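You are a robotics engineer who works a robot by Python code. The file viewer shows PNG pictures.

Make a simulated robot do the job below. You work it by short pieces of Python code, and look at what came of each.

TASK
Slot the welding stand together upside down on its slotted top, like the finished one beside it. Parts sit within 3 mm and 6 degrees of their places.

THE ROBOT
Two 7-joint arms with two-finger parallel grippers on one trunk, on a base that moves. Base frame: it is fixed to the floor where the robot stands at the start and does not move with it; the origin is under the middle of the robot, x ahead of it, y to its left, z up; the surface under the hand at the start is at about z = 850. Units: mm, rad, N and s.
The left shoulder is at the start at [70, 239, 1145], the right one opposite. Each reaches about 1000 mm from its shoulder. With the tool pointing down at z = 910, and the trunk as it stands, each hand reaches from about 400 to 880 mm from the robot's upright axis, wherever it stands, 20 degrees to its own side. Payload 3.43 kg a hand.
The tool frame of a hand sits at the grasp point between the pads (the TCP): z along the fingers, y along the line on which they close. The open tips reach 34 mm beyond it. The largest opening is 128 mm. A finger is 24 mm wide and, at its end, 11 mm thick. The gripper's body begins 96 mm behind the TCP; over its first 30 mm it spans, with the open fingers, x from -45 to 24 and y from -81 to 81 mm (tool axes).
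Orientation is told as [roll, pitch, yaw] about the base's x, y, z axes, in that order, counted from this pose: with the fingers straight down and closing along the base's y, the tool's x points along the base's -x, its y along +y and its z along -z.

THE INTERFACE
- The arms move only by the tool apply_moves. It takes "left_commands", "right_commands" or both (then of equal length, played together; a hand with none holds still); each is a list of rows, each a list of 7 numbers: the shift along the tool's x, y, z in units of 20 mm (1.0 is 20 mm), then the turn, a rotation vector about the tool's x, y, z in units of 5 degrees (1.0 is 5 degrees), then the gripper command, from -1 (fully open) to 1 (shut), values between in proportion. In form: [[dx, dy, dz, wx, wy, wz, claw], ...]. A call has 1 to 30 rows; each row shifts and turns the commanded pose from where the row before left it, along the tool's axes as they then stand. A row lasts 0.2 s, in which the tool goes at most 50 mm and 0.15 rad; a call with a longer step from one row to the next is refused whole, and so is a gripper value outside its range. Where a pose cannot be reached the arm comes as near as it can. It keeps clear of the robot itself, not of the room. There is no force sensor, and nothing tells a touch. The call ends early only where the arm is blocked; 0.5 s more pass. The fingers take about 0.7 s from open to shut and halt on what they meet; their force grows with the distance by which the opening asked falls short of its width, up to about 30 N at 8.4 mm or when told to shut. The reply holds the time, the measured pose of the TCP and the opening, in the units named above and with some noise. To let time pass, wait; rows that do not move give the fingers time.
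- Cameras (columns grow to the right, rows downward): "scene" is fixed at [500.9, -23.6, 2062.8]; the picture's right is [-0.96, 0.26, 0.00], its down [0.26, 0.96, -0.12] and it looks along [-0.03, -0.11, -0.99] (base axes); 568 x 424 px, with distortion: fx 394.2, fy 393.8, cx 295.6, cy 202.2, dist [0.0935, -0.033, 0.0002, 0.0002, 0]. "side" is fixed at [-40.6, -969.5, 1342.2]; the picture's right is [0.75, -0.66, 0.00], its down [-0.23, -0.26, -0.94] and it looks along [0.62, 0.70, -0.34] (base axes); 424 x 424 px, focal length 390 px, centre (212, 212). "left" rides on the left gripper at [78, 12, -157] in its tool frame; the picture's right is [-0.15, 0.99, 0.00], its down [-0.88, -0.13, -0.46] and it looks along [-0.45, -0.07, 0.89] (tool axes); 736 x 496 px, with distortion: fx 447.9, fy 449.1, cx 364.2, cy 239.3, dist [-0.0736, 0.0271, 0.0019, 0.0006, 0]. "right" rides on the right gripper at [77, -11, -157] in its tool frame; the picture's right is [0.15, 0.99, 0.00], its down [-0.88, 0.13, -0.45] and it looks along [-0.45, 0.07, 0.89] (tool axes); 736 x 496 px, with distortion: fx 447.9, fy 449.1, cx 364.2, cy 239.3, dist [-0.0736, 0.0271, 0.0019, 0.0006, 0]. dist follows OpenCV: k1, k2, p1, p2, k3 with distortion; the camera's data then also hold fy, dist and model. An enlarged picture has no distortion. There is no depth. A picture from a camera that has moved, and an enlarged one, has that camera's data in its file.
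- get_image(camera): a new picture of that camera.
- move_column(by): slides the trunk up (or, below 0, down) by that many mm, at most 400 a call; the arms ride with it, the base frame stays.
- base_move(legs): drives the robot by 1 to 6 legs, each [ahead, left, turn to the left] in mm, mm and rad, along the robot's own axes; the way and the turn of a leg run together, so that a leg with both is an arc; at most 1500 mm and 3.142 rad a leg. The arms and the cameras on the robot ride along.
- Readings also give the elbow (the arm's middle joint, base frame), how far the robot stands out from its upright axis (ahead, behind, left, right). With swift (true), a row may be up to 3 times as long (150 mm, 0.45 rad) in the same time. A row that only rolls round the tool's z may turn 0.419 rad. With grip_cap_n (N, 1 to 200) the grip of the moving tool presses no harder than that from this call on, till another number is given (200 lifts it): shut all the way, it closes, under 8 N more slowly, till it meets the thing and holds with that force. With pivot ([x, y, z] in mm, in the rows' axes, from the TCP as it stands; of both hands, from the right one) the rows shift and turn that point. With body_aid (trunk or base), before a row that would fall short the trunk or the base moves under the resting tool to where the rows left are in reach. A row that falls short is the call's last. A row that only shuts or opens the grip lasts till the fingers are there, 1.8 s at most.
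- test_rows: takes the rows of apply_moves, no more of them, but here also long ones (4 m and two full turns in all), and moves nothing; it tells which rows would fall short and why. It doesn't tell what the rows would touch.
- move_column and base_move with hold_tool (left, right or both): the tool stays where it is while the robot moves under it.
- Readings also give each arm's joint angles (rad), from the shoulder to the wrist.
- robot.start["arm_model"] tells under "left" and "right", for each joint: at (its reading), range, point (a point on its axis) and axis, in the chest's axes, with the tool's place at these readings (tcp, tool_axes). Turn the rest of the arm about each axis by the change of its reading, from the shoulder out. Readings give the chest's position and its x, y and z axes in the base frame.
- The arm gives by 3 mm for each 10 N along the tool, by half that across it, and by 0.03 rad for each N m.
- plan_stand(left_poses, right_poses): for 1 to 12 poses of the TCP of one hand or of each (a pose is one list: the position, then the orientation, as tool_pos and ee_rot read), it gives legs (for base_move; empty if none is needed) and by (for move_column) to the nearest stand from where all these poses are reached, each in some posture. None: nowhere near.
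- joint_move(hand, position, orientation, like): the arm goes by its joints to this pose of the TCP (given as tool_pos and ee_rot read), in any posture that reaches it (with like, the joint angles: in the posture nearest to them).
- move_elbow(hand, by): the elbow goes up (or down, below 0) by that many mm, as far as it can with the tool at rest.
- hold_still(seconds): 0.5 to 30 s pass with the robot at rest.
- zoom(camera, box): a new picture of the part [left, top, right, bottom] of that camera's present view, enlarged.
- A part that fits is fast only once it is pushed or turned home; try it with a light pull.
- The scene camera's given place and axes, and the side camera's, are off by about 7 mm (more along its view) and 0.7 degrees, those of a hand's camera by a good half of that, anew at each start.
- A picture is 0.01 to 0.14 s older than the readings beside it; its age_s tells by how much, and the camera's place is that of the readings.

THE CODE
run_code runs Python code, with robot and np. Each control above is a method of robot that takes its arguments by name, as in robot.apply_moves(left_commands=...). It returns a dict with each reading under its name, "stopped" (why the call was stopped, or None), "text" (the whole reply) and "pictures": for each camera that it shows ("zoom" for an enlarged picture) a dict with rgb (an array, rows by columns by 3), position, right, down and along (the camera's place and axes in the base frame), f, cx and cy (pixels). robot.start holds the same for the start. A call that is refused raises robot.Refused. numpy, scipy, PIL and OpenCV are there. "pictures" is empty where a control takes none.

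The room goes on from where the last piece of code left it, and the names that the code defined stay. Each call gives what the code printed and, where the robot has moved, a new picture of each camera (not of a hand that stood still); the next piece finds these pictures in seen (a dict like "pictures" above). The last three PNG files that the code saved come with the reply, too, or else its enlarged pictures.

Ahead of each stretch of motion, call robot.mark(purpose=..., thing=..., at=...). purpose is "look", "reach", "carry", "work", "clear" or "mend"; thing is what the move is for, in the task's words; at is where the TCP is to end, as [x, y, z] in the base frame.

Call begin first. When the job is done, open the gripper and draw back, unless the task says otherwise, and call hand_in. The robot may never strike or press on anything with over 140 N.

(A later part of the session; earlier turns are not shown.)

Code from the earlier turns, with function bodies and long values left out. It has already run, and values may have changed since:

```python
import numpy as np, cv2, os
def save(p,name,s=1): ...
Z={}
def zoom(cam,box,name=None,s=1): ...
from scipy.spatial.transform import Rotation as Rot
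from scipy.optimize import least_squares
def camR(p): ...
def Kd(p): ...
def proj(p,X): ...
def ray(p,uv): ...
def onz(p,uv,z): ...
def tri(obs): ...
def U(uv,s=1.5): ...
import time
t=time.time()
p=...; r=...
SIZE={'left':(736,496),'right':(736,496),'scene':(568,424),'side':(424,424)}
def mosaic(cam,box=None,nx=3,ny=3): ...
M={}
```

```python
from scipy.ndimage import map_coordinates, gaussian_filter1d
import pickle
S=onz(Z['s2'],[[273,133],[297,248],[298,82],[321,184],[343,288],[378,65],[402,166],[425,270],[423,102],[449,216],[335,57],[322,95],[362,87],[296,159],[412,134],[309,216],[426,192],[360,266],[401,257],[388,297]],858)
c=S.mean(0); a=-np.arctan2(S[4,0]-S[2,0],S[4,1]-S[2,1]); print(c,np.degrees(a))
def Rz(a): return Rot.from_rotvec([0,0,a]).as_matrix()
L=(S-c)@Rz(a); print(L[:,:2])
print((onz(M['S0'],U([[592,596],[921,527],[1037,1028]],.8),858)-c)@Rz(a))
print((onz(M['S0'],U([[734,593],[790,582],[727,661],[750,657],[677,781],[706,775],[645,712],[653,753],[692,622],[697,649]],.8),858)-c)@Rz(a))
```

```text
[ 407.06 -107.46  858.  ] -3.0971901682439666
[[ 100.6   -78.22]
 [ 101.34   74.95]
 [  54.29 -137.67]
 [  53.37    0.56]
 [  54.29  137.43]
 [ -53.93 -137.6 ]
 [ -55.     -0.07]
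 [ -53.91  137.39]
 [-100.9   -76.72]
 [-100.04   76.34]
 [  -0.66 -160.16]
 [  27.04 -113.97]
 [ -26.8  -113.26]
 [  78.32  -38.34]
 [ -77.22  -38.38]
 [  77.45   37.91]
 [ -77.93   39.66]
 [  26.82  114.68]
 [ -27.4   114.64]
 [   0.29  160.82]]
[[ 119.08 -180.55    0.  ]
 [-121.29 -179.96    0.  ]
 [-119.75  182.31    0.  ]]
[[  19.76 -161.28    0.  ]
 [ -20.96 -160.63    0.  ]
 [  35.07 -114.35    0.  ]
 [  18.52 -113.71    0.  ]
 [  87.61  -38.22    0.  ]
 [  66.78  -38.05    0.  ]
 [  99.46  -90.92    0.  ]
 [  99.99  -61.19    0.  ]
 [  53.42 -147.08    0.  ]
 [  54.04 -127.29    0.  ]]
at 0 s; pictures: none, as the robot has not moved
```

```python
def T_(R,t):
    T=np.eye(4);T[:3,:3]=R;T[:3,3]=t;return T
def T6(x): return T_(Rot.from_rotvec(x[3:6]).as_matrix(),x[:3])
def v6(T): return np.r_[T[:3,3],Rot.from_matrix(T[:3,:3]).as_rotvec()]
def ap(T,X): return np.asarray(X,float)@T[:3,:3].T+T[:3,3]
inv=np.linalg.inv
def camT(p):
    R=camR(p).T; u,_,vt=np.linalg.svd(R); return T_(u@vt,p['position'])
def pin(p,Xc): return Xc[...,:2]/Xc[...,2:3]*p['f']+[p['cx'],p['cy']]
def pj(p,Twc,X): return pin(p,ap(inv(Twc),X))
def bp(p,Twc,uv,z):
    uv=np.atleast_2d(np.array(uv,float)); v=np.c_[(uv-[p['cx'],p['cy']])/p['f'],np.ones(len(uv))]@Twc[:3,:3].T
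    return Twc[:3,3]+v*((z-Twc[2,3])/v[:,2])[:,None]
def chan(p,w):
    key=('ch',tuple(w))
    if key not in p: p[key]=(p['rgb'].astype(np.float32)@np.array(w,np.float32))
    return p[key]
def search(p,a,b,r,pol,w=(0,0,1),n=6,thr=4,trim=0.15,first=0.0,sig=0.8):
    # a,b image end points; normal n = left of a->b rotated; pol=+1: brighter along normal, 0 any
    d=b-a; Ln=np.linalg.norm(d)
    if Ln<3: return []
    d=d/Ln; nn=np.array([-d[1],d[0]]); I=chan(p,w); H,W=I.shape; out=[]
    s=np.arange(-r-3,r+3.01,0.25); seg=min(Ln*(1-2*trim)/n,10)
    tt=np.linspace(-seg/2,seg/2,max(2,int(seg)))
    for f in trim+(1-2*trim)*(np.arange(n)+.5)/n:
        c=a+(b-a)*f; G=c+s[:,None,None]*nn+tt[None,:,None]*d
        if G[...,0].min()<8 or G[...,1].min()<8 or G[...,0].max()>W-9 or G[...,1].max()>H-9: continue
        raw=map_coordinates(I,[G[...,1],G[...,0]],order=1)
        if (map_coordinates(chan(p,(1,1,1)),[G[...,1],G[...,0]],order=0)==0).mean()>0.05: continue
        g=gaussian_filter1d(raw.mean(1),sig*4,order=1)*4
        g=np.abs(g) if pol==0 else g*pol
        g[:12]=0;g[-12:]=0; i=int(g.argmax())
        if g[i]<thr: continue
        if first:
            pk=[j for j in range(13,len(g)-13) if g[j]>=g[j-1] and g[j]>g[j+1] and g[j]>max(thr,abs(first)*g[i])]
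            if not pk: continue
            i=pk[0] if first>0 else pk[-1]
        if i<=12 or i>=len(g)-13: continue
        den=g[i-1]-2*g[i]+g[i+1]; o=0.5*(g[i-1]-g[i+1])/den if den else 0
        out.append((c+nn*(s[i]+o*.25),g[i]))
    return out
def slots(q):
    ui,uo,v3,v2,v1,vi,vo,u2,u3,Li,Lo,L1,L2,L3,w=q[:15]
    S=[]
    for s in (1,-1):
        for v in (-vo,vo): S.append((s*uo,v,w,Lo))
        for v in (-vi,0,vi): S.append((s*ui,v,w,Li))
        S.append((0,s*v1,L1,w))
        for u in (-u2,u2): S.append((u,s*v2,L2,w))
        for u in (-u3,u3): S.append((u,s*v3,L3,w))
    return np.array(S)
def rect_edges(u,v,a,b,z=0):
    C=np.array([[u-a/2,v-b/2,z],[u+a/2,v-b/2,z],[u+a/2,v+b/2,z],[u-a/2,v+b/2,z]])
    return [(C[i],C[(i+1)%4]) for i in range(4)]
def plate_edges(q):
    E=[]
    for s in slots(q): E+=rect_edges(*s)
    return np.array(E)
q=np.array([54,100.5,38.3,114,160.5,137.5,76.5,27,77.7,20,30,41,17,21,6.])
def pnp(p,X,uv,T0):
    f=lambda x:(pj(p,T0@T6(x),X)-uv).ravel()
    r=least_squares(f,np.zeros(6),x_scale=[1,1,1,.003,.003,.003]); return T0@T6(r.x),np.abs(r.fun).max()
def z2m(z,m,uv): return (np.array(uv,float)+.5-[z['cx'],z['cy']])/z['f']*m['f']+[m['cx'],m['cy']]
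Tp0=T_(Rz(np.radians(-3.1)),[427,-118,858])
Tc={}
Tc['L0'],e=pnp(M['L0'],[[100.5,-76.5,0],[100.5,76.5,0],[54,0,0],[54,137.5,0],[27,114,0],[77.7,-38.3,0],[77.7,38.3,0],[120,180,0]],z2m(Z['l3'],M['L0'],U([[200,468],[696,425],[395,283],[874,240],[772,142],[295,379],[549,356],[1050,461]])),inv(Tp0)@camT(M['L0']));print(e)
Tc['R0'],e=pnp(M['R0'],[[100.5,-76.5,0],[100.5,76.5,0],[54,0,0],[54,137.5,0],[-54,-137.5,0],[-54,0,0],[0,-160.5,0],[-77.7,38.3,0],[120,180,0]],z2m(Z['r1'],M['R0'],U([[407,537],[776,616],[648,461],[984,538],[402,50],[794,150],[280,208],[937,100],[990,711]])),inv(Tp0)@camT(M['R0']));print(e)
Tc['S0']=inv(T_(Rz(a),c))@camT(M['S0'])
Tc['D0'],e=pnp(M['D0'],[[-120,-180,0],[-120,180,0],[120,180,0],[-100.5,-76.5,0],[-54,0,0],[54,-137.5,0],[100.5,-76.5,0]],U([[493,630],[239,374],[577,286],[439,527],[458,449],[743,485],[752,422]],.9),inv(Tp0)@camT(M['D0']));print(e)
def collect(p,Toc,E,r,pol,**kw):
    # returns list of (edge index, uv)
    out=[]
    for i,(A,B) in enumerate(E):
        c=ap(inv(Toc),np.array([A,B]))
        if c[:,2].min()<20: continue
        a_,b_=pin(p,c)
        for uv,g in search(p,a_,b_,r,pol[i] if np.ndim(pol) else pol,**kw): out.append((i,uv[0],uv[1]))
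    return np.array(out).reshape(-1,3)
def resid(p,Toc,E,ob):
    i=ob[:,0].astype(int); Ti=inv(Toc); a_=pin(p,ap(Ti,E[i,0])); b_=pin(p,ap(Ti,E[i,1])); d=b_-a_; d/=np.linalg.norm(d,axis=1)[:,None]
    return (ob[:,1]-a_[:,0])*(-d[:,1])+(ob[:,2]-a_[:,1])*d[:,0]
views=['L0','R0','S0','D0']
for r_ in (7,4,3):
    E=plate_edges(q)
    OB={k:collect(M[k],Tc[k],E,r_,1,first=-0.4,thr=3) for k in views}
    def f(x):
        qq=np.r_[x[:4],160.5,x[5:15]]; E=plate_edges(qq)
        return np.concatenate([resid(M[k],Tc[k]@T6(x[15+6*j:21+6*j]),E,OB[k]) for j,k in enumerate(views)])
    r=least_squares(f,np.r_[q,np.zeros(24)],loss='cauchy',f_scale=.5,x_scale=np.r_[np.ones(15),np.tile([1,1,1,.002,.002,.002],4)])
    q=np.r_[r.x[:4],160.5,r.x[5:15]]
    for j,k in enumerate(views): Tc[k]=Tc[k]@T6(r.x[15+6*j:21+6*j])
    print(q,[(len(OB[k]),round(float(np.median(np.abs(resid(M[k],Tc[k],plate_edges(q),OB[k])))),2)) for k in views])
for k in views:
    T=camT(M[k])@inv(Tc[k]); print(k,T[:3,3],np.degrees(v6(T)[3:]),'cam in plate',Tc[k][:3,3])
```

```text
2.0984400641502816
2.2579398710031455
2.269004753317745
[ 53.85 100.3   38.11 114.04 160.5  137.42  76.22  27.09  77.23  20.77  30.8   40.83  16.73  20.75   5.73] [(174, 0.11), (389, 0.08), (480, 0.08), (395, 0.19)]
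[ 53.85 100.3   38.11 114.04 160.5  137.42  76.22  27.09  77.23  20.77  30.8   40.83  16.73  20.75   5.73] [(174, 0.11), (390, 0.09), (480, 0.07), (387, 0.19)]
[ 53.85 100.3   38.11 114.04 160.5  137.42  76.22  27.09  77.23  20.77  30.8   40.83  16.73  20.75   5.73] [(174, 0.11), (391, 0.09), (479, 0.07), (385, 0.19)]
L0 [ 432.93 -117.83  858.8 ] [ 0.07 -0.06 -3.51] cam in plate [ 27.05 199.89 382.54]
R0 [ 432.81 -117.08  857.57] [ 0.25 -0.06 -3.98] cam in plate [ -20.14 -268.57  462.93]
S0 [ 407.3  -106.79  861.77] [ 0.34  1.07 -3.35] cam in plate [  65.91   95.02 1201.99]
D0 [ 437.1  -116.7   858.09] [ 0.1  -0.09 -3.72] cam in plate [-420.61 -881.12  486.35]
at 0 s; pictures: none, as the robot has not moved
```

```python
def tri2(obs):
    A=np.zeros((3,3));b=np.zeros(3);rs=[]
    for p,T,uv in obs:
        v=T[:3,:3]@np.r_[(np.array(uv)-[p['cx'],p['cy']])/p['f'],1];v/=np.linalg.norm(v);Mx=np.eye(3)-np.outer(v,v);A+=Mx;b+=Mx@T[:3,3];rs.append((T[:3,3],v))
    X=np.linalg.solve(A,b); return X,np.array([np.linalg.norm(np.cross(X-o,v)) for o,v in rs])
def o(k,uv,s): return (M[k],Tc[k],U(uv,s))
# long rib top ends (+v end and -v end)
for l,s in [([981,545],None),([985,631],[556,1206]),([988,711],[501,1218]),([990,783],[446,1230])]:
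    if s: print(tri2([o('L0',l,.6),o('S0',s,.8)]))
for l,s in [([39,614],[506,680]),([80,694],[454,691]),([119,770],[402,702])]:
    print(tri2([o('L0',l,.6),o('S0',s,.8)]))
print(tri2([o('L0',[981,545],.6),o('D0',[622,182],.9)]))
for l,s in [([1112,366],[520,182]),([1222,357],[497,171]),([1334,348],[476,158]),([1447,339],[456,147]),([1560,330],[436,136]),([1673,321],[417,126])]:
    print(tri2([o('L0',l,.6),o('D0',s,.9)]))
for l,s in [([1060,1173],[204,251]),([1073,1227],[187,236]),([1086,1286],[171,222]),([1098,1341],[155,208]),([1112,1398],[140,194]),([1126,1456],[126,181])]:
    print(tri2([o('S0',l,.8),o('D0',s,.9)]))
def crop(p,box,name,s=1,gain=None):
    a=p['rgb'][int(box[1]):int(box[3]),int(box[0]):int(box[2])]
    if gain: a=(255*(a/255.)**gain).astype(np.uint8)
    save(a,name,s)
crop(M['L0'],[1100,720,1750,1350],'a.png',1.6)
crop(M['D0'],[660,150,1160,480],'b.png',2.4)
```

```text
(array([220.84, 224.67,  55.06]), array([0.93, 0.93]))
(array([257.64, 224.81,  53.96]), array([0.81, 0.81]))
(array([294.7 , 224.92,  51.78]), array([0.54, 0.54]))
(array([ 185.71, -124.1 ,   52.86]), array([0.2, 0.2]))
(array([ 221.48, -124.25,   52.91]), array([0.43, 0.43]))
(array([ 257.56, -124.04,   53.55]), array([0.17, 0.17]))
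(array([187.3 , 225.69,  51.05]), array([0.05, 0.05]))
(array([125.85, 270.95,  51.47]), array([0.69, 0.69]))
(array([125.62, 307.51,  50.44]), array([0.12, 0.12]))
(array([125.53, 343.61,  51.31]), array([0.23, 0.23]))
(array([125.85, 380.38,  50.7 ]), array([0.28, 0.28]))
(array([125.69, 416.69,  50.69]), array([0.02, 0.02]))
(array([125.76, 453.19,  50.06]), array([0.22, 0.22]))
(array([-105.15,  270.92,   52.16]), array([0.45, 0.45]))
(array([-105.38,  305.94,   52.34]), array([0.39, 0.39]))
(array([-104.88,  343.95,   51.2 ]), array([0.13, 0.13]))
(array([-104.81,  379.08,   51.41]), array([0.58, 0.58]))
(array([-104.97,  415.05,   51.95]), array([0.3, 0.3]))
(array([-104.93,  451.4 ,   52.  ]), array([0.11, 0.11]))
at 0 s; pictures: a.png, b.png
```

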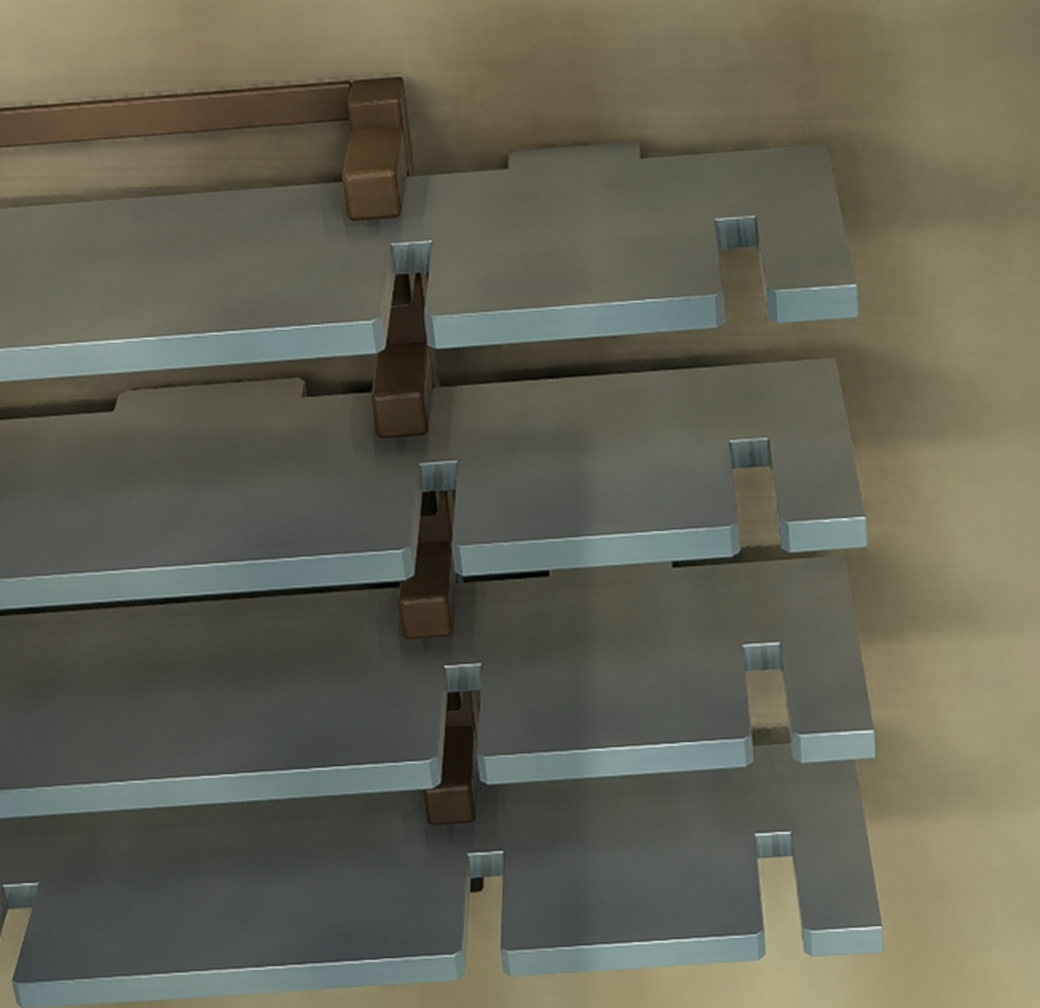

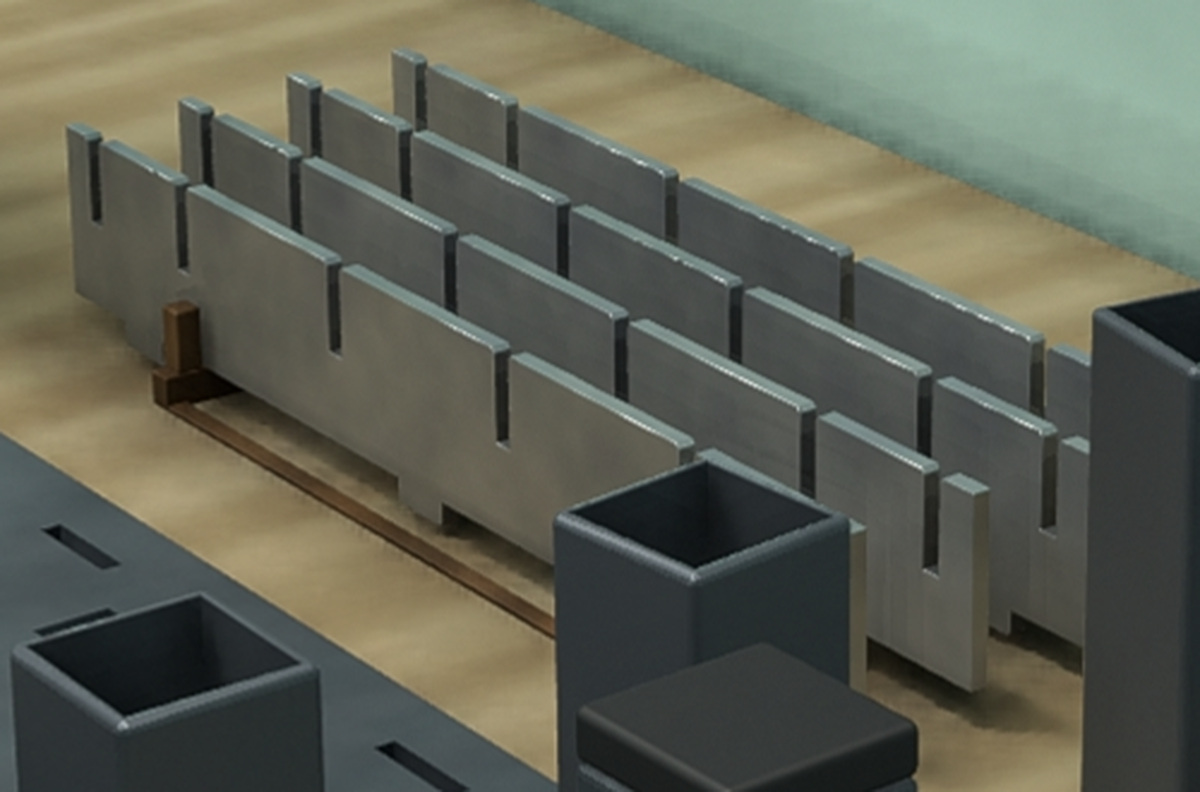

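```python
G=dict(t=5.,H=50.,Ll=349.,Ls=230.,wn=5.8,dn=25.,ch=1.,th=7.,ui=53.85,uo=100.3,v3=38.11,v2=114.04,v1=160.5,vi=137.42,vo=76.22,u2=27.09,u3=77.23)
def tabs_of(kind,G):
    return {'LI':[(-G['vi'],20),(0,20),(G['vi'],20)],'LO':[(-G['vo'],30),(G['vo'],30)],'S1':[(0,40)],'S2':[(-G['u2'],16),(G['u2'],16)],'S3':[(-G['u3'],20),(G['u3'],20)],'S':[],'L':[]}[kind]
def rib_profile(kind,G):
    H,wn,dn,c,th=G['H'],G['wn']/2,G['dn'],G['ch'],G['th']; P=[]
    if kind[0]=='L':
        Ln=G['Ll']/2; N=[-G['v1'],-G['v2'],-G['v3'],G['v3'],G['v2'],G['v1']]
        P.append((-Ln,0))
        for x,l in tabs_of(kind,G): P+=[(x-l/2,0),(x-l/2,-th),(x+l/2,-th),(x+l/2,0)]
        P+=[(Ln,0),(Ln,H)]
        for x in N[::-1]: P+=[(x+wn+c,H),(x+wn,H-c),(x+wn,H-dn),(x-wn,H-dn),(x-wn,H-c),(x-wn-c,H)]
        P.append((-Ln,H))
    else:
        Ln=G['Ls']/2; N=[-G['uo'],-G['ui'],G['ui'],G['uo']]
        F=[(x,[(x-wn-c,0),(x-wn,c),(x-wn,dn),(x+wn,dn),(x+wn,c),(x+wn+c,0)]) for x in N]+[(x,[(x-l/2,0),(x-l/2,-th),(x+l/2,-th),(x+l/2,0)]) for x,l in tabs_of(kind,G)]
        P.append((-Ln,0))
        for x,pts in sorted(F,key=lambda a:a[0]): P+=pts
        P+=[(Ln,0),(Ln,H),(-Ln,H)]
    return np.array(P,float)
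def rib_edges(kind,G):
    P=rib_profile(kind,G); n=len(P); t=G['t']/2; Q=np.roll(P,-1,0)
    f=lambda A,y:np.c_[A[:,0],np.full(n,y),A[:,1]]
    return np.concatenate([np.stack([f(P,-t),f(Q,-t)],1),np.stack([f(P,t),f(Q,t)],1),np.stack([f(P,-t),f(P,t)],1)])
def rib_boxes(kind,G):
    H,wn,dn,t=G['H'],G['wn']/2,G['dn'],G['t']/2; B=[]
    if kind[0]=='L':
        Ln=G['Ll']/2; N=[-G['v1'],-G['v2'],-G['v3'],G['v3'],G['v2'],G['v1']]; B.append([-Ln,-t,0,Ln,t,H-dn]); z=(H-dn-1,H)
    else:
        Ln=G['Ls']/2; N=[-G['uo'],-G['ui'],G['ui'],G['uo']]; B.append([-Ln,-t,dn,Ln,t,H]); z=(0,dn+1)
    xs=[-Ln]+[x+s*wn for x in N for s in (-1,1)]+[Ln]
    for i in range(0,len(xs),2): B.append([xs[i],-t,z[0],xs[i+1],t,z[1]])
    for x,l in tabs_of(kind,G): B.append([x-l/2,-t,-G['th'],x+l/2,t,1])
    return np.array(B,float)
def visible(X,C,occ,sh=0.08):
    vis=np.ones(len(X),bool)
    for T,B in occ:
        Ti=inv(T); x=ap(Ti,X); c=ap(Ti,C); d=x-c; d=np.where(np.abs(d)<1e-9,1e-9,d)
        t0=(B[None,:,:3]+sh-c)/d[:,None,:]; t1=(B[None,:,3:]-sh-c)/d[:,None,:]
        tn=np.minimum(t0,t1).max(2); tf=np.maximum(t0,t1).min(2)
        vis&=~((tn<tf)&(tn<1)&(tf>0)).any(1)
    return vis
def hand_boxes(w,m=1.5):
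    h=w/2
    return np.array([[-12-m,h-0.5*m*(w>50),-100,12+m,h+12+m,34+m],[-12-m,-h-12-m,-100,12+m,-h+0.5*m*(w>50),34+m],[-12-m,h,-100,12+m,h+19,5],[-12-m,-h-19,-100,12+m,-h,5],[-45,-83,-140,25,83,-95]])
def collect2(p,Twc,Two,E,occ,r,step=14,thr=2.5,w=(.33,.33,.33),minsep=3.5,sel=None):
    Toc=inv(Two)@Twc; Ti=inv(Toc); I=chan(p,w); Hh,Ww=I.shape
    A=ap(Ti,E[:,0]);B=ap(Ti,E[:,1]); S=[]
    for i in range(len(E)):
        if min(A[i,2],B[i,2])<20: continue
        a_,b_=pin(p,np.array([A[i],B[i]])); Ln=np.linalg.norm(b_-a_)
        if Ln<7: continue
        n=int(min(60,max(1,Ln//step))); d=(b_-a_)/Ln; m=min(.3,3/Ln)
        for f in m+(1-2*m)*(np.arange(n)+.5)/n:
            X=E[i,0]+(E[i,1]-E[i,0])*f; uv=pin(p,A[i]+(B[i]-A[i])*f)
            if r+14<uv[0]<Ww-r-14 and r+14<uv[1]<Hh-r-14: S.append(np.r_[i,X,uv,d,min(8,Ln*.5),a_,Ln])
    if not S: return np.zeros((0,3))
    S=np.array(S); S=S[visible(ap(Two,S[:,1:4]),Twc[:3,3],occ)]
    if len(S)==0: return np.zeros((0,3))
    ids,fi=np.unique(S[:,0],return_index=True); V=S[fi]; out=[]
    for s in S:
        if sel is not None and not sel[int(s[0])]: continue
        c=s[4:6]; d=s[6:8]; nn=np.array([-d[1],d[0]])
        dv=c-V[:,9:11]; al=(dv*V[:,6:8]).sum(1); ds=np.abs(dv[:,0]*V[:,7]-dv[:,1]*V[:,6])
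        k=(ids!=s[0])&(np.abs(V[:,6:8]@d)>.9)&(al>-1)&(al<V[:,11]+1)
        sep=ds[k].min() if k.any() else 99
        if sep<minsep: continue
        rr=max(1.5,min(r,sep*.5)); ss=np.arange(-rr-3,rr+3.01,.25); tt=np.linspace(-s[8]/2,s[8]/2,max(2,int(s[8])))
        Gd=c+ss[:,None,None]*nn+tt[None,:,None]*d
        raw=map_coordinates(I,[Gd[...,1],Gd[...,0]],order=1)
        if raw.min()==0: continue
        g=np.abs(gaussian_filter1d(raw.mean(1),3.2,order=1)*4); g[:11]=0;g[-11:]=0; j=int(g.argmax())
        if g[j]<thr or j<=11 or j>=len(g)-12: continue
        den=g[j-1]-2*g[j]+g[j+1]; of=.5*(g[j-1]-g[j+1])/den if den else 0
        out.append(np.r_[s[0],c+nn*(ss[j]+of*.25)])
    return np.array(out).reshape(-1,3)
def overlay(p,Twc,items,occ,name,box=None,s=1,obs=None,gain=None):
    if box is None: box=[0,0,p['rgb'].shape[1],p['rgb'].shape[0]]
    box=[int(max(0,b)) for b in box]
    im=p['rgb'][box[1]:box[3],box[0]:box[2]]
    if gain: im=(255*(im/255.)**gain).astype(np.uint8)
    im=cv2.resize(im,None,fx=s,fy=s,interpolation=cv2.INTER_CUBIC if s>1 else cv2.INTER_AREA).copy()
    for Two,E,col in items:
        X=np.concatenate([np.linspace(a,b,max(2,int(np.linalg.norm(a-b)/1.2))) for a,b in E]); X=ap(Two,X)
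        X=X[visible(X,Twc[:3,3],occ)]; Xc=ap(inv(Twc),X); Xc=Xc[Xc[:,2]>20]
        for u in (pin(p,Xc)-box[:2]+.5)*s-.5:
            if 0<=u[0]<im.shape[1] and 0<=u[1]<im.shape[0]: cv2.circle(im,(int(u[0]*16),int(u[1]*16)),12,col,-1,cv2.LINE_AA,4)
    if obs is not None:
        for u in (obs[:,1:]-box[:2]+.5)*s-.5: cv2.circle(im,(int(u[0]*16),int(u[1]*16)),24,(0,255,0),-1,cv2.LINE_AA,4)
    save(im,name)
CAMT={'left':T_(np.array([[-.15,.99,0],[-.88,-.13,-.46],[-.45,-.07,.89]]).T,[78,12,-157]),'right':T_(np.array([[.15,.99,0],[-.88,.13,-.45],[-.45,.07,.89]]).T,[77,-11,-157])}
R0_=np.diag([-1.,1,-1])
def toolT(r,h): return T_(Rot.from_euler('xyz',r[h+'_ee_rot']).as_matrix()@R0_,r[h+'_tool_pos'])
for h,k in (('left','L0'),('right','R0')):
    X=inv(toolT(robot.start,h))@camT(M[k]); print(h);print(np.round(X,4).tolist()); CAMT[h]=X
kinds=['LI','LO','LI','LO']+['S']*6
RP=[T_(Rz(np.pi/2),[186.3+36*i,50.5,2]) for i in range(4)]+[T_(np.eye(3),[10.4,271+36.2*i,1.5]) for i in range(6)]
hocc={'L0':[(Tc['L0']@inv(CAMT['left']),hand_boxes(128,4))],'R0':[(Tc['R0']@inv(CAMT['right']),hand_boxes(128,4))],'S0':[],'D0':[]}
keys=['t','H','Ll','Ls','wn','dn','th']
for r_ in (9,6,4,3,2.5):
    occ=[(RP[i],rib_boxes(kinds[i],G)) for i in range(10)]
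    OB2={(k,i):collect2(M[k],Tc[k],RP[i],rib_edges(kinds[i],G),occ+hocc[k],r_) for k in views for i in range(10)}
    OB2={k:v for k,v in OB2.items() if len(v)}
    def f(x):
        g=dict(G); g.update(zip(keys,x[:7])); Es={kd:rib_edges(kd,g) for kd in set(kinds)}
        Ts=[RP[i]@T6(x[7+6*i:13+6*i]) for i in range(10)]
        Cs={k:Tc[k]@T6(x[67+6*j:73+6*j]) for j,k in enumerate(views)}
        return np.concatenate([resid(M[k],inv(Ts[i])@Cs[k],Es[kinds[i]],ob) for (k,i),ob in OB2.items()]+[resid(M[k],Cs[k],plate_edges(q),OB[k])*2 for k in views])
    r=least_squares(f,np.r_[[G[k] for k in keys],np.zeros(84)],loss='cauchy',f_scale=max(.5,r_/4),x_scale=np.r_[np.ones(7),np.tile([1,1,1,.005,.005,.005],14)],max_nfev=15)
    G.update(zip(keys,r.x[:7])); RP=[RP[i]@T6(r.x[7+6*i:13+6*i]) for i in range(10)]
    for j,k in enumerate(views): Tc[k]=Tc[k]@T6(r.x[67+6*j:73+6*j])
    print(r.x[:7],np.median(np.abs(r.fun)),len(r.fun))
for T in RP: print(T[:3,3],Rot.from_matrix(T[:3,:3]).as_euler('xyz',degrees=True))
overlay(M['L0'],Tc['L0'],[(RP[i],rib_edges(kinds[i],G),(255,0,0)) for i in range(10)],occ+hocc['L0'],'a.png',[1100,0,2934,1400],.9)
```

```text
left
[[-0.1448, -0.8811, -0.4503, 76.9], [0.9895, -0.128, -0.0679, 11.5679], [0.0022, -0.4554, 0.8903, -155.966], [0.0, 0.0, 0.0, 1.0]]
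right
[[0.145, -0.8815, -0.4493, 76.7413], [0.9894, 0.1287, 0.0669, -12.6412], [-0.0011, -0.4543, 0.8909, -158.7895], [0.0, 0.0, 0.0, 1.0]]
[  4.88  50.4  350.78 230.43   5.92  25.43   7.07] 0.25332317773057156 4632
[  4.89  50.33 350.85 230.47   5.96  25.46   7.12] 0.2336322821755239 4639
[  4.89  50.23 350.84 230.49   5.98  25.45   6.99] 0.21722427361747343 4606
[  4.9   50.15 350.84 230.5    5.98  25.43   6.97] 0.21189108305581206 4566
[  4.9   50.1  350.84 230.51   5.98  25.42   6.91] 0.20850372960507801 4560
[186.64  50.2    1.93] [-0.15 -0.01 90.01]
[222.77  50.18   1.91] [-0.16  0.01 90.01]
[257.89  50.24   1.59] [ 1.16 -0.07 90.06]
[295.    50.17   1.76] [-0.17 -0.01 90.  ]
[  9.97 270.83   2.02] [0.05 0.1  0.02]
[  9.98 306.97   2.04] [0.08 0.07 0.02]
[ 10.07 343.19   1.71] [0.07 0.06 0.04]
[ 10.02 379.29   1.85] [ 0.1  -0.02 -0.  ]
[  9.98 415.37   2.01] [0.14 0.05 0.03]
[ 10.02 451.47   2.08] [0.16 0.03 0.03]
at 0 s; pictures: a.png
```

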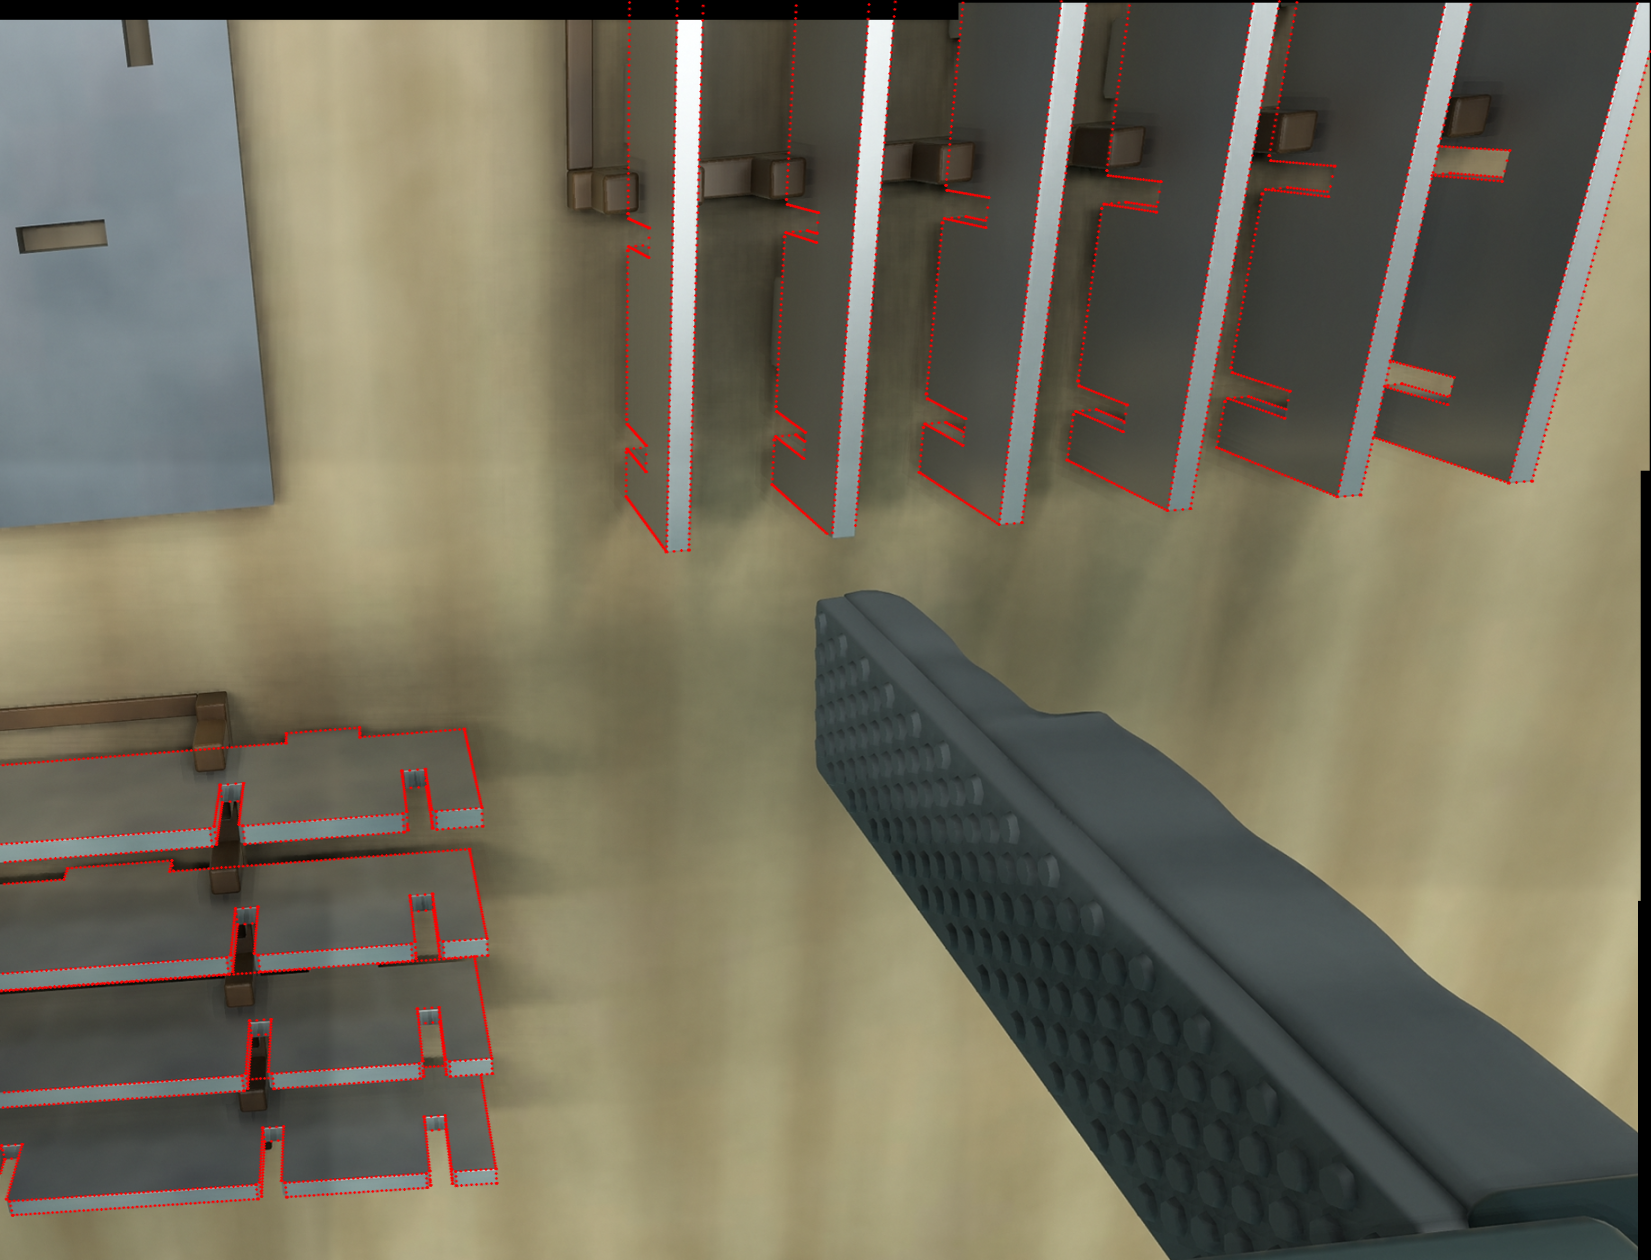

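```python
sc=160/160.5
q=q*sc
G.update(t=4.95,H=50.,Ll=349.9,Ls=229.9,wn=5.9,dn=25.35,th=7.,ui=q[0],uo=q[1],v3=q[2],v2=q[3],v1=q[4],vi=q[5],vo=q[6],u2=q[7],u3=q[8])
print(q)
for T in RP+list(Tc.values()): T[:3,3]*=sc
def rectify(p,Twc,Two,xr,zr,y,s=6,gain=.7):
    xs=np.arange(xr[0],xr[1],1/s); zs=np.arange(zr[1],zr[0],-1/s); X,Zz=np.meshgrid(xs,zs)
    uv=pj(p,Twc,ap(Two,np.stack([X,np.full_like(X,y),Zz],-1))).astype(np.float32)
    im=cv2.remap(p['rgb'],uv[...,0],uv[...,1],cv2.INTER_CUBIC)
    return (255*(im/255.)**gain).astype(np.uint8)
rows=[]
for i in range(4,10):
    a=np.hstack([rectify(M[k],Tc[k],RP[i],(-120,120),(-14,26),-2.5,3.5,.6) for k in ('S0','L0')]).copy()
    for off in (0,840):
        for x in (-87,-67,-35,-19,19,35,67,87): cv2.line(a,(int((x+120)*3.5)+off,130),(int((x+120)*3.5)+off,140),(255,0,0),1)
    rows.append(a)
save(np.vstack(rows),'a.png')
for k in views:
    T=camT(M[k])@inv(Tc[k]); print(k,T[:3,3],np.degrees(v6(T)[3:]))
```

```text
[ 53.69  99.99  37.99 113.69 160.   137.    75.98  27.01  76.99  20.7   30.7   40.7   16.68  20.68   5.71]
L0 [ 433.05 -117.21  859.99] [ 0.09 -0.09 -3.5 ]
R0 [ 432.69 -117.92  859.01] [ 0.25 -0.06 -3.98]
S0 [ 407.57 -106.54  865.3 ] [ 0.27  1.1  -3.35]
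D0 [ 435.65 -119.28  859.56] [ 0.1  -0.1  -3.72]
at 0 s; pictures: a.png
```

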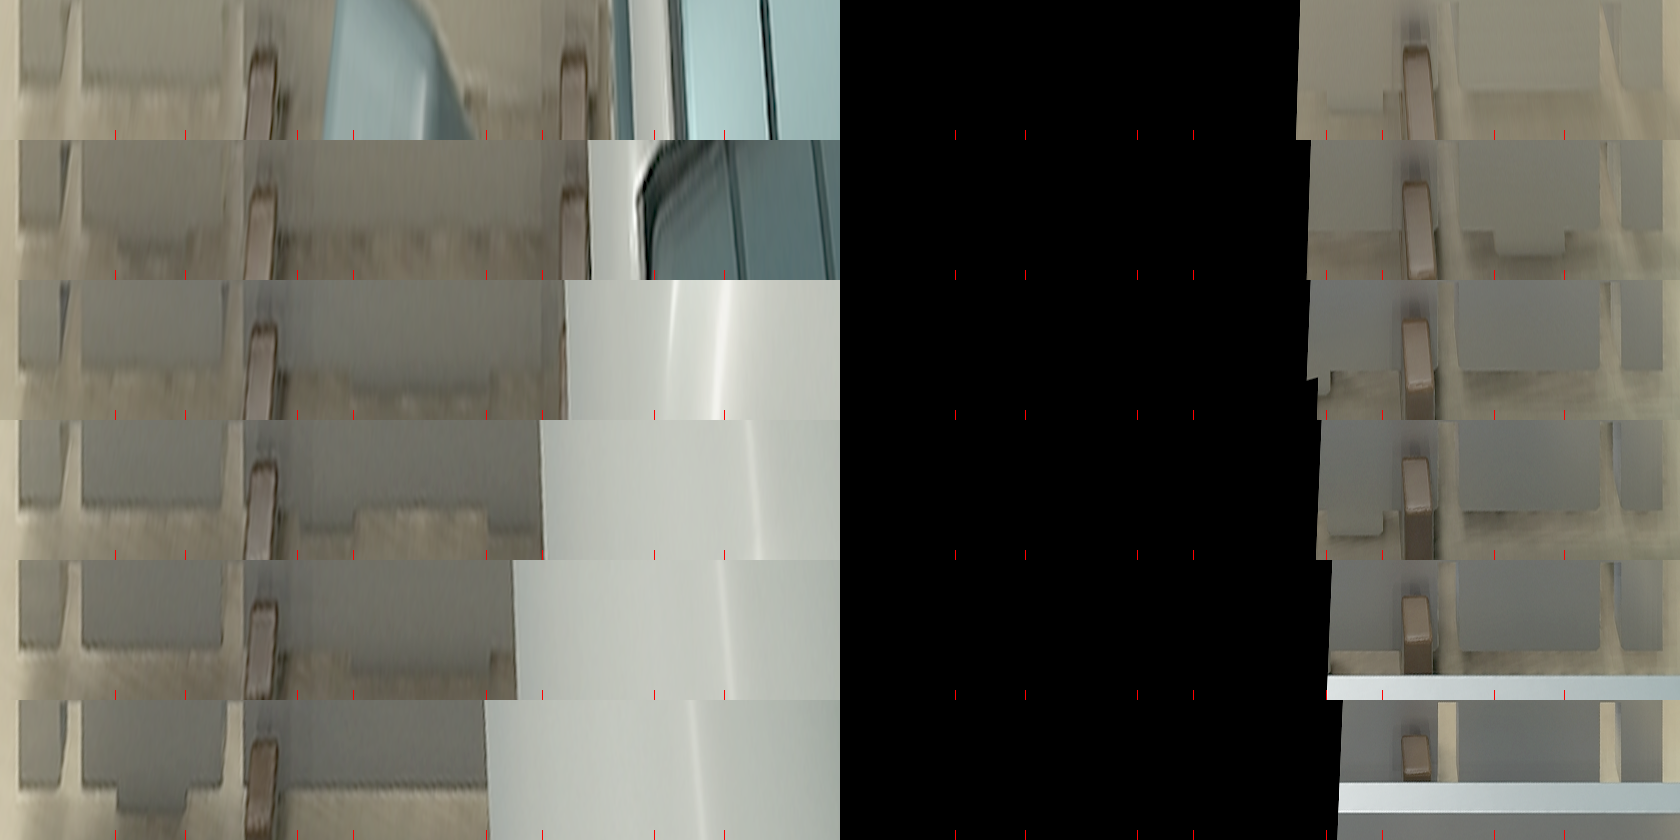

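```python
kinds=['LI','LO','LI','LO','S2','S3','S1','S2','S1','S3']
print('leg tops')
for s,d in [([845,387],[598,379]),([857,442],[668,358]),([796,452],[714,384]),([785,397],[639,404])]:
    print(tri2([o('S0',s,.8),o('D0',d,.9)]))
print(tri2([o('S0',[470,475],.8),o('D0',[1003,249],.9)]),tri2([o('S0',[470,475],.8),o('D0',[1044,272],.9)]))
Z['capz']=zoom('side',[355,270,405,320]); save(Z['capz'],'a.png',2)
crop(M['R0'],[500,250,1800,1491],'b.png',1,gain=.75)
crop(M['S0'],[150,100,1150,850],'c.png',1.4,gain=.75)
```

```text
leg tops
(array([ -77.54, -241.3 ,  144.46]), array([8.04, 8.04]))
(array([ -56.64, -218.54,  137.83]), array([16.41, 16.41]))
(array([ -26.02, -222.65,  117.55]), array([8.88, 8.88]))
(array([ -48.9 , -244.34,  126.37]), array([17.26, 17.26]))
(array([ 166.3 , -233.95,  146.64]), array([7.56, 7.56])) (array([ 174.94, -244.22,  132.35]), array([1.32, 1.32]))
at 0 s; pictures: a.png, b.png, c.png
```

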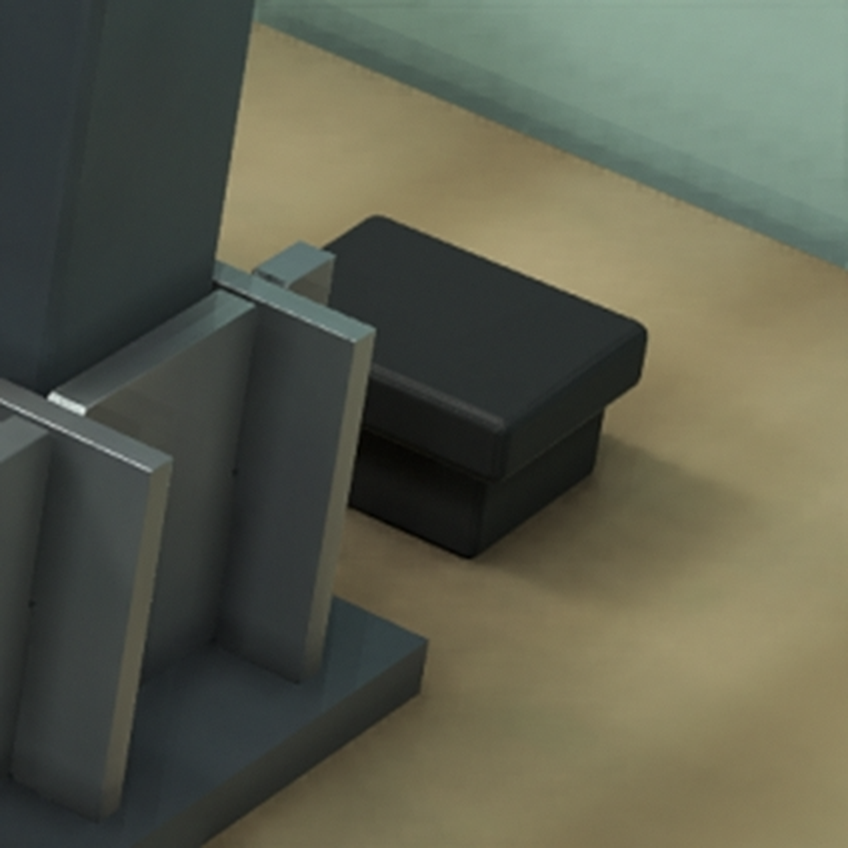

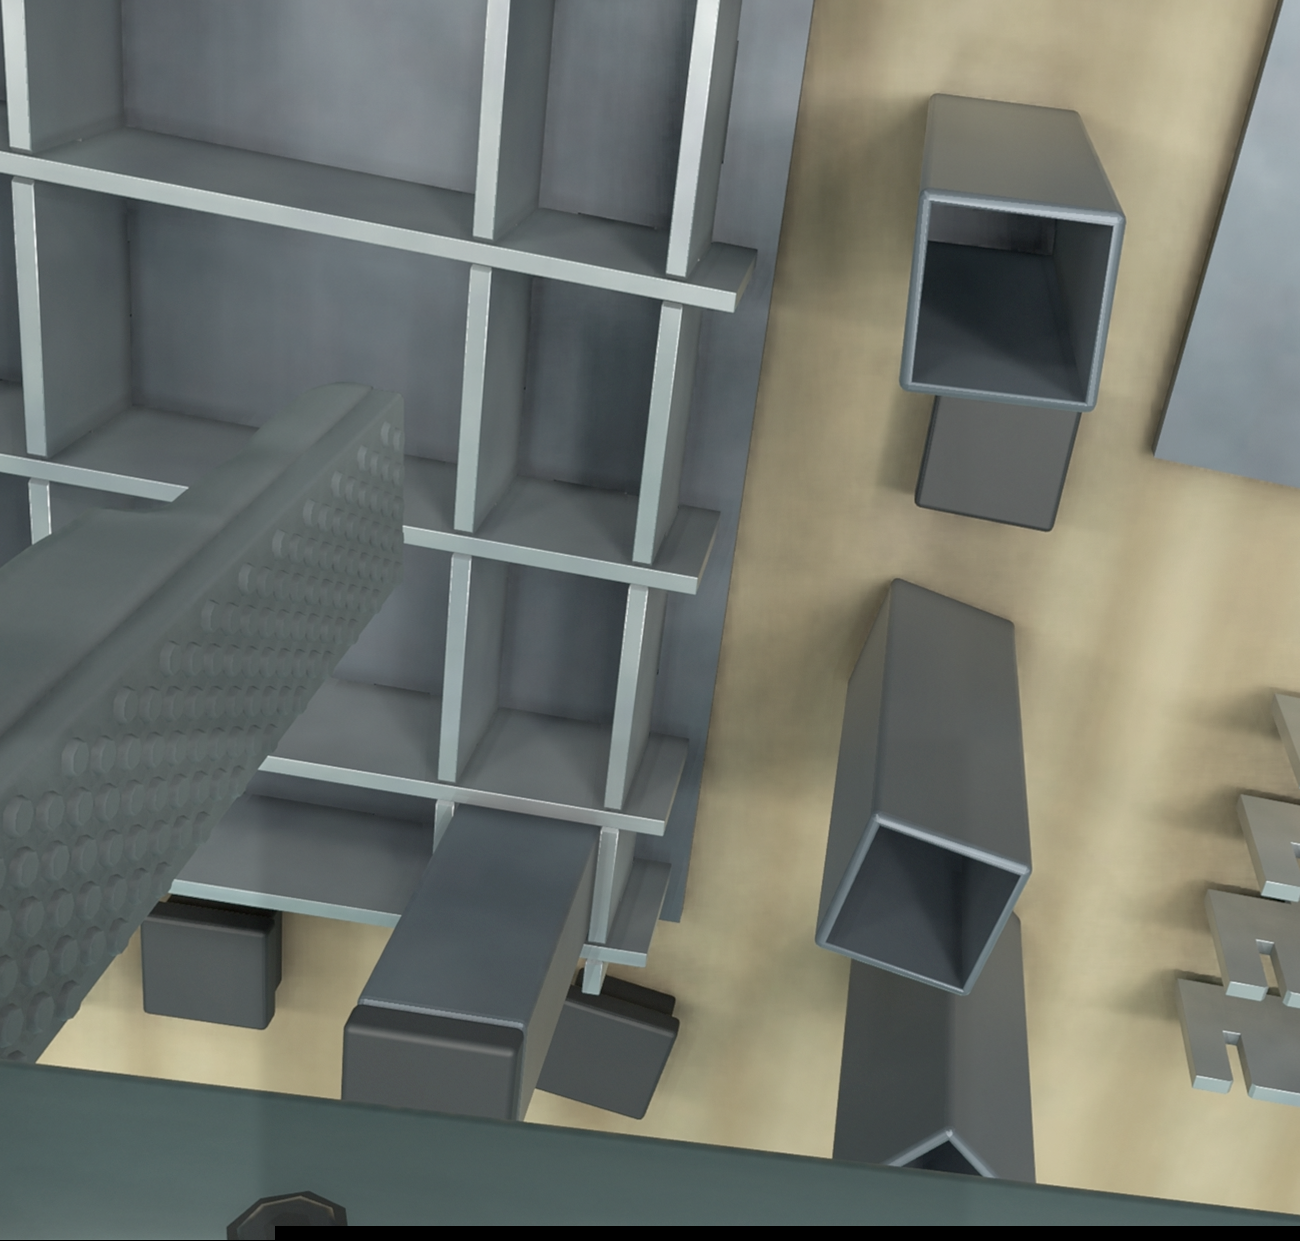

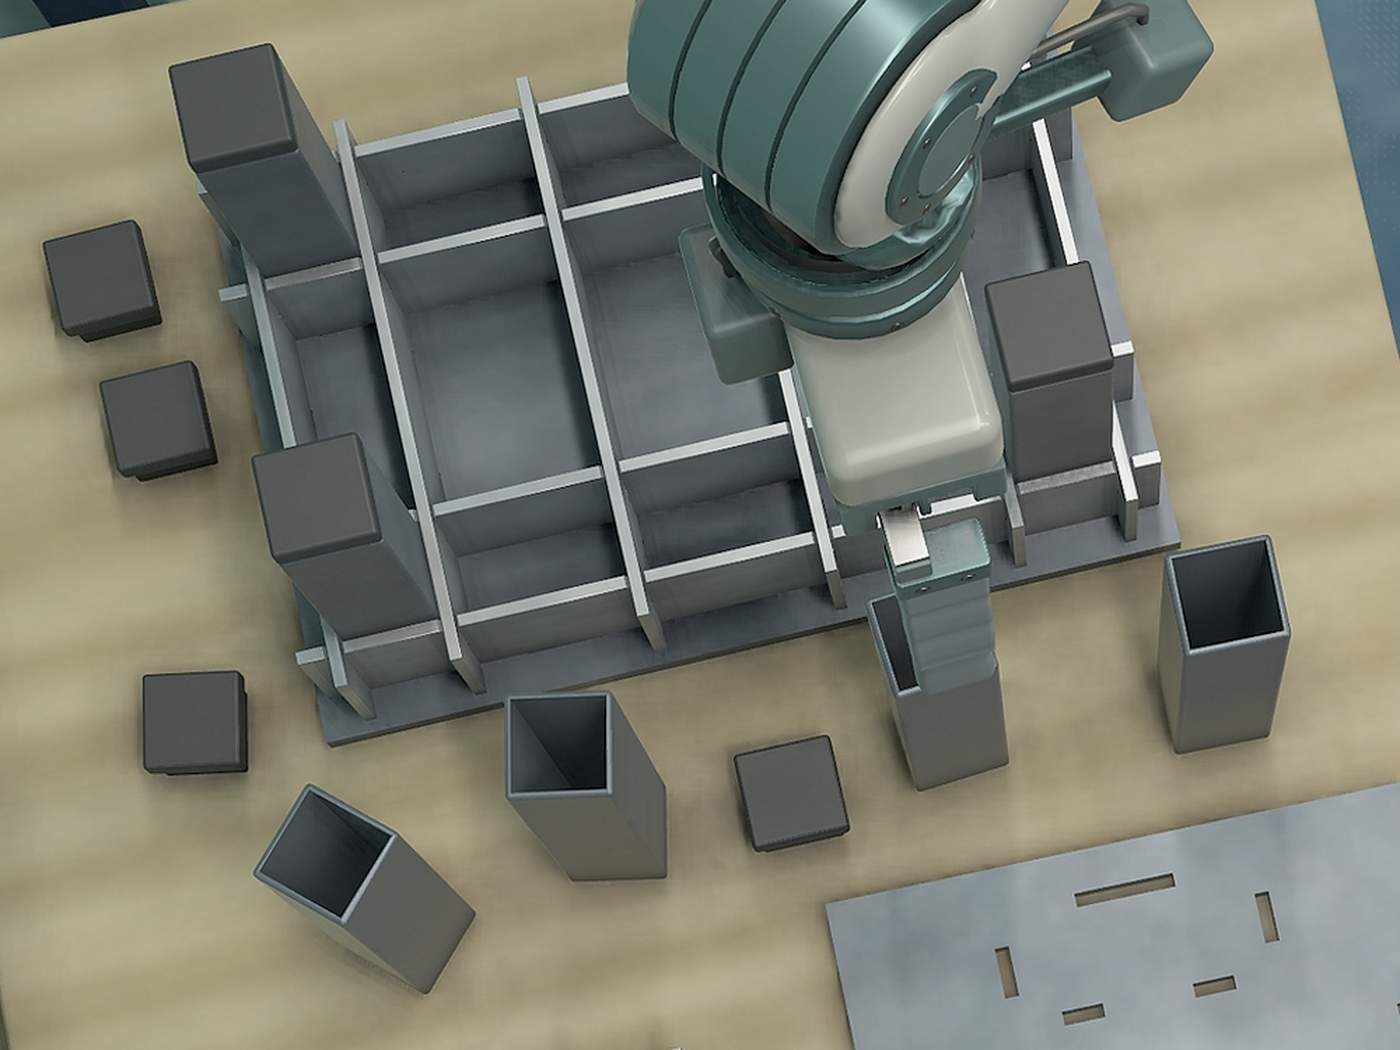

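```python
def box_edges(a,z0,z1):
    E=rect_edges(0,0,a,a,z0)+rect_edges(0,0,a,a,z1)
    E+=[(np.array([sx*a/2,sy*a/2,z0]),np.array([sx*a/2,sy*a/2,z1])) for sx in (-1,1) for sy in (-1,1)]
    return E
G.update(la=40.,lh=140.,li=36.,ca=40.,cb=35.,c1=16.,c2=26.)
def leg_edges(G): return np.array(box_edges(G['la'],0,G['lh'])+rect_edges(0,0,G['li'],G['li'],G['lh']))
def leg_boxes(G):
    a=G['la']/2;i=G['li']/2;h=G['lh']; return np.array([[-a,-a,0,-i,a,h],[i,-a,0,a,a,h],[-a,-a,0,a,-i,h],[-a,i,0,a,a,h]])
def cap_edges(G): return np.array(box_edges(G['ca'],G['c1'],G['c2'])+box_edges(G['cb'],0,G['c1']))
def cap_boxes(G):
    a=G['ca']/2;b=G['cb']/2; return np.array([[-a,-a,G['c1'],a,a,G['c2']],[-b,-b,0,b,b,G['c1']+1]])
def sq(uv,z):
    X=bp(M['S0'],Tc['S0'],U(uv,1.4)+[150,100],z); d=np.roll(X,-1,0)-X
    a=np.angle(np.mean(np.exp(4j*np.arctan2(d[:,1],d[:,0]))))/4
    print(X.mean(0),np.degrees(a),np.linalg.norm(d,axis=1)); return T_(Rz(a),np.r_[X.mean(0)[:2],-8])
LP=[sq([[1164,555],[1270,535],[1291,634],[1184,656]],132),sq([[866,601],[968,576],[994,671],[894,697]],132),sq([[505,694],[612,691],[613,794],[507,797]],132),sq([[309,783],[396,831],[343,923],[253,875]],132)]
CP=[sq([[734,755],[830,735],[847,821],[752,841]],18),sq([[142,674],[238,670],[240,763],[143,767]],18),sq([[99,382],[193,361],[209,447],[115,469]],18),sq([[42,242],[135,220],[153,304],[59,327]],18)]
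print(bp(M['S0'],Tc['S0'],U([[1176,754],[1270,737],[918,790],[1009,765],[571,880],[666,878],[427,994],[476,914]],1.4)+[150,100],-8))
X=bp(M['S0'],Tc['S0'],U([[328,741],[1180,541]],1.4)+[150,100],0); print(X,np.linalg.norm(X[0]-X[1]))
d=(X[0]-X[1]);d/=np.linalg.norm(d); aF=np.arctan2(d[1],d[0]); TF=T_(Rz(aF-np.pi/2),X.mean(0)+Rz(aF)@[0,-120,0]); print(TF[:3,3],np.degrees(aF))
def stand_parts(T):
    P=[('LO',T@T_(Rz(np.pi/2),[s*G['uo'],0,0])) for s in (-1,1)]+[('LI',T@T_(Rz(np.pi/2),[s*G['ui'],0,0])) for s in (-1,1)]
    for k,v in (('S1','v1'),('S2','v2'),('S3','v3')): P+=[(k,T@T_(np.eye(3),[0,s*G[v],0])) for s in (-1,1)]
    for su in (-1,1):
        for sv in (-1,1):
            c=[su*(G['uo']+G['ui'])/2,sv*(G['v1']+G['v2'])/2]
            P+=[('leg',T@T_(np.eye(3),c+[0])),('cap',T@T_(np.eye(3),c+[G['lh']-G['c1']]))]
    return P
def edges_of(k,G=G): return leg_edges(G) if k=='leg' else cap_edges(G) if k=='cap' else rib_edges(k,G)
def boxes_of(k,G=G): return leg_boxes(G) if k=='leg' else cap_boxes(G) if k=='cap' else rib_boxes(k,G)
PB=np.array([[-120,-180,-8,120,180,0.]])
parts=stand_parts(TF)+[('leg',T) for T in LP]+[('cap',T) for T in CP]
occ=[(T,boxes_of(k)) for k,T in parts]+[(TF,PB)]
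overlay(M['D0'],Tc['D0'],[(T,edges_of(k),(255,0,0)) for k,T in parts],occ,'a.png',[600,180,2000,1150],1,gain=.75)
```

```text
[ -52.44 -231.2   132.  ] -0.9887305946967968 [39.41 37.97 39.75 38.63]
[  56.47 -239.13  132.  ] 2.9452988095690524 [38.37 36.99 37.6  37.54]
[ 196.78 -228.45  132.  ] -10.341198545599692 [39.14 38.42 38.62 38.46]
[ 287.69 -206.73  132.  ] -40.851757503447885 [36.94 38.58 37.78 39.2 ]
[ 123.14 -225.22   18.  ] -0.15534444137265283 [39.43 36.08 38.89 36.16]
[ 354.92 -304.95   18.  ] -9.49625521514304 [39.08 38.62 39.34 38.62]
[ 347.44 -433.86   18.  ] 0.5598927251275386 [39.44 37.46 39.38 37.87]
[ 359.94 -498.58   18.  ] 1.5262477049651284 [39.36 37.28 39.71 37.59]
[[ -32.96 -212.61   -8.  ]
 [ -72.1  -211.41   -8.  ]
 [  73.52 -220.29   -8.  ]
 [  34.89 -222.63   -8.  ]
 [ 220.12 -213.55   -8.  ]
 [ 181.85 -206.12   -8.  ]
 [ 286.69 -179.47   -8.  ]
 [ 260.92 -207.88   -8.  ]]
[[ 305.72 -289.64    0.  ]
 [ -52.96 -297.77    0.  ]] 358.7735611820937
[ 129.1  -413.67    0.  ] 1.2983287854123653
at 0 s; pictures: a.png
```

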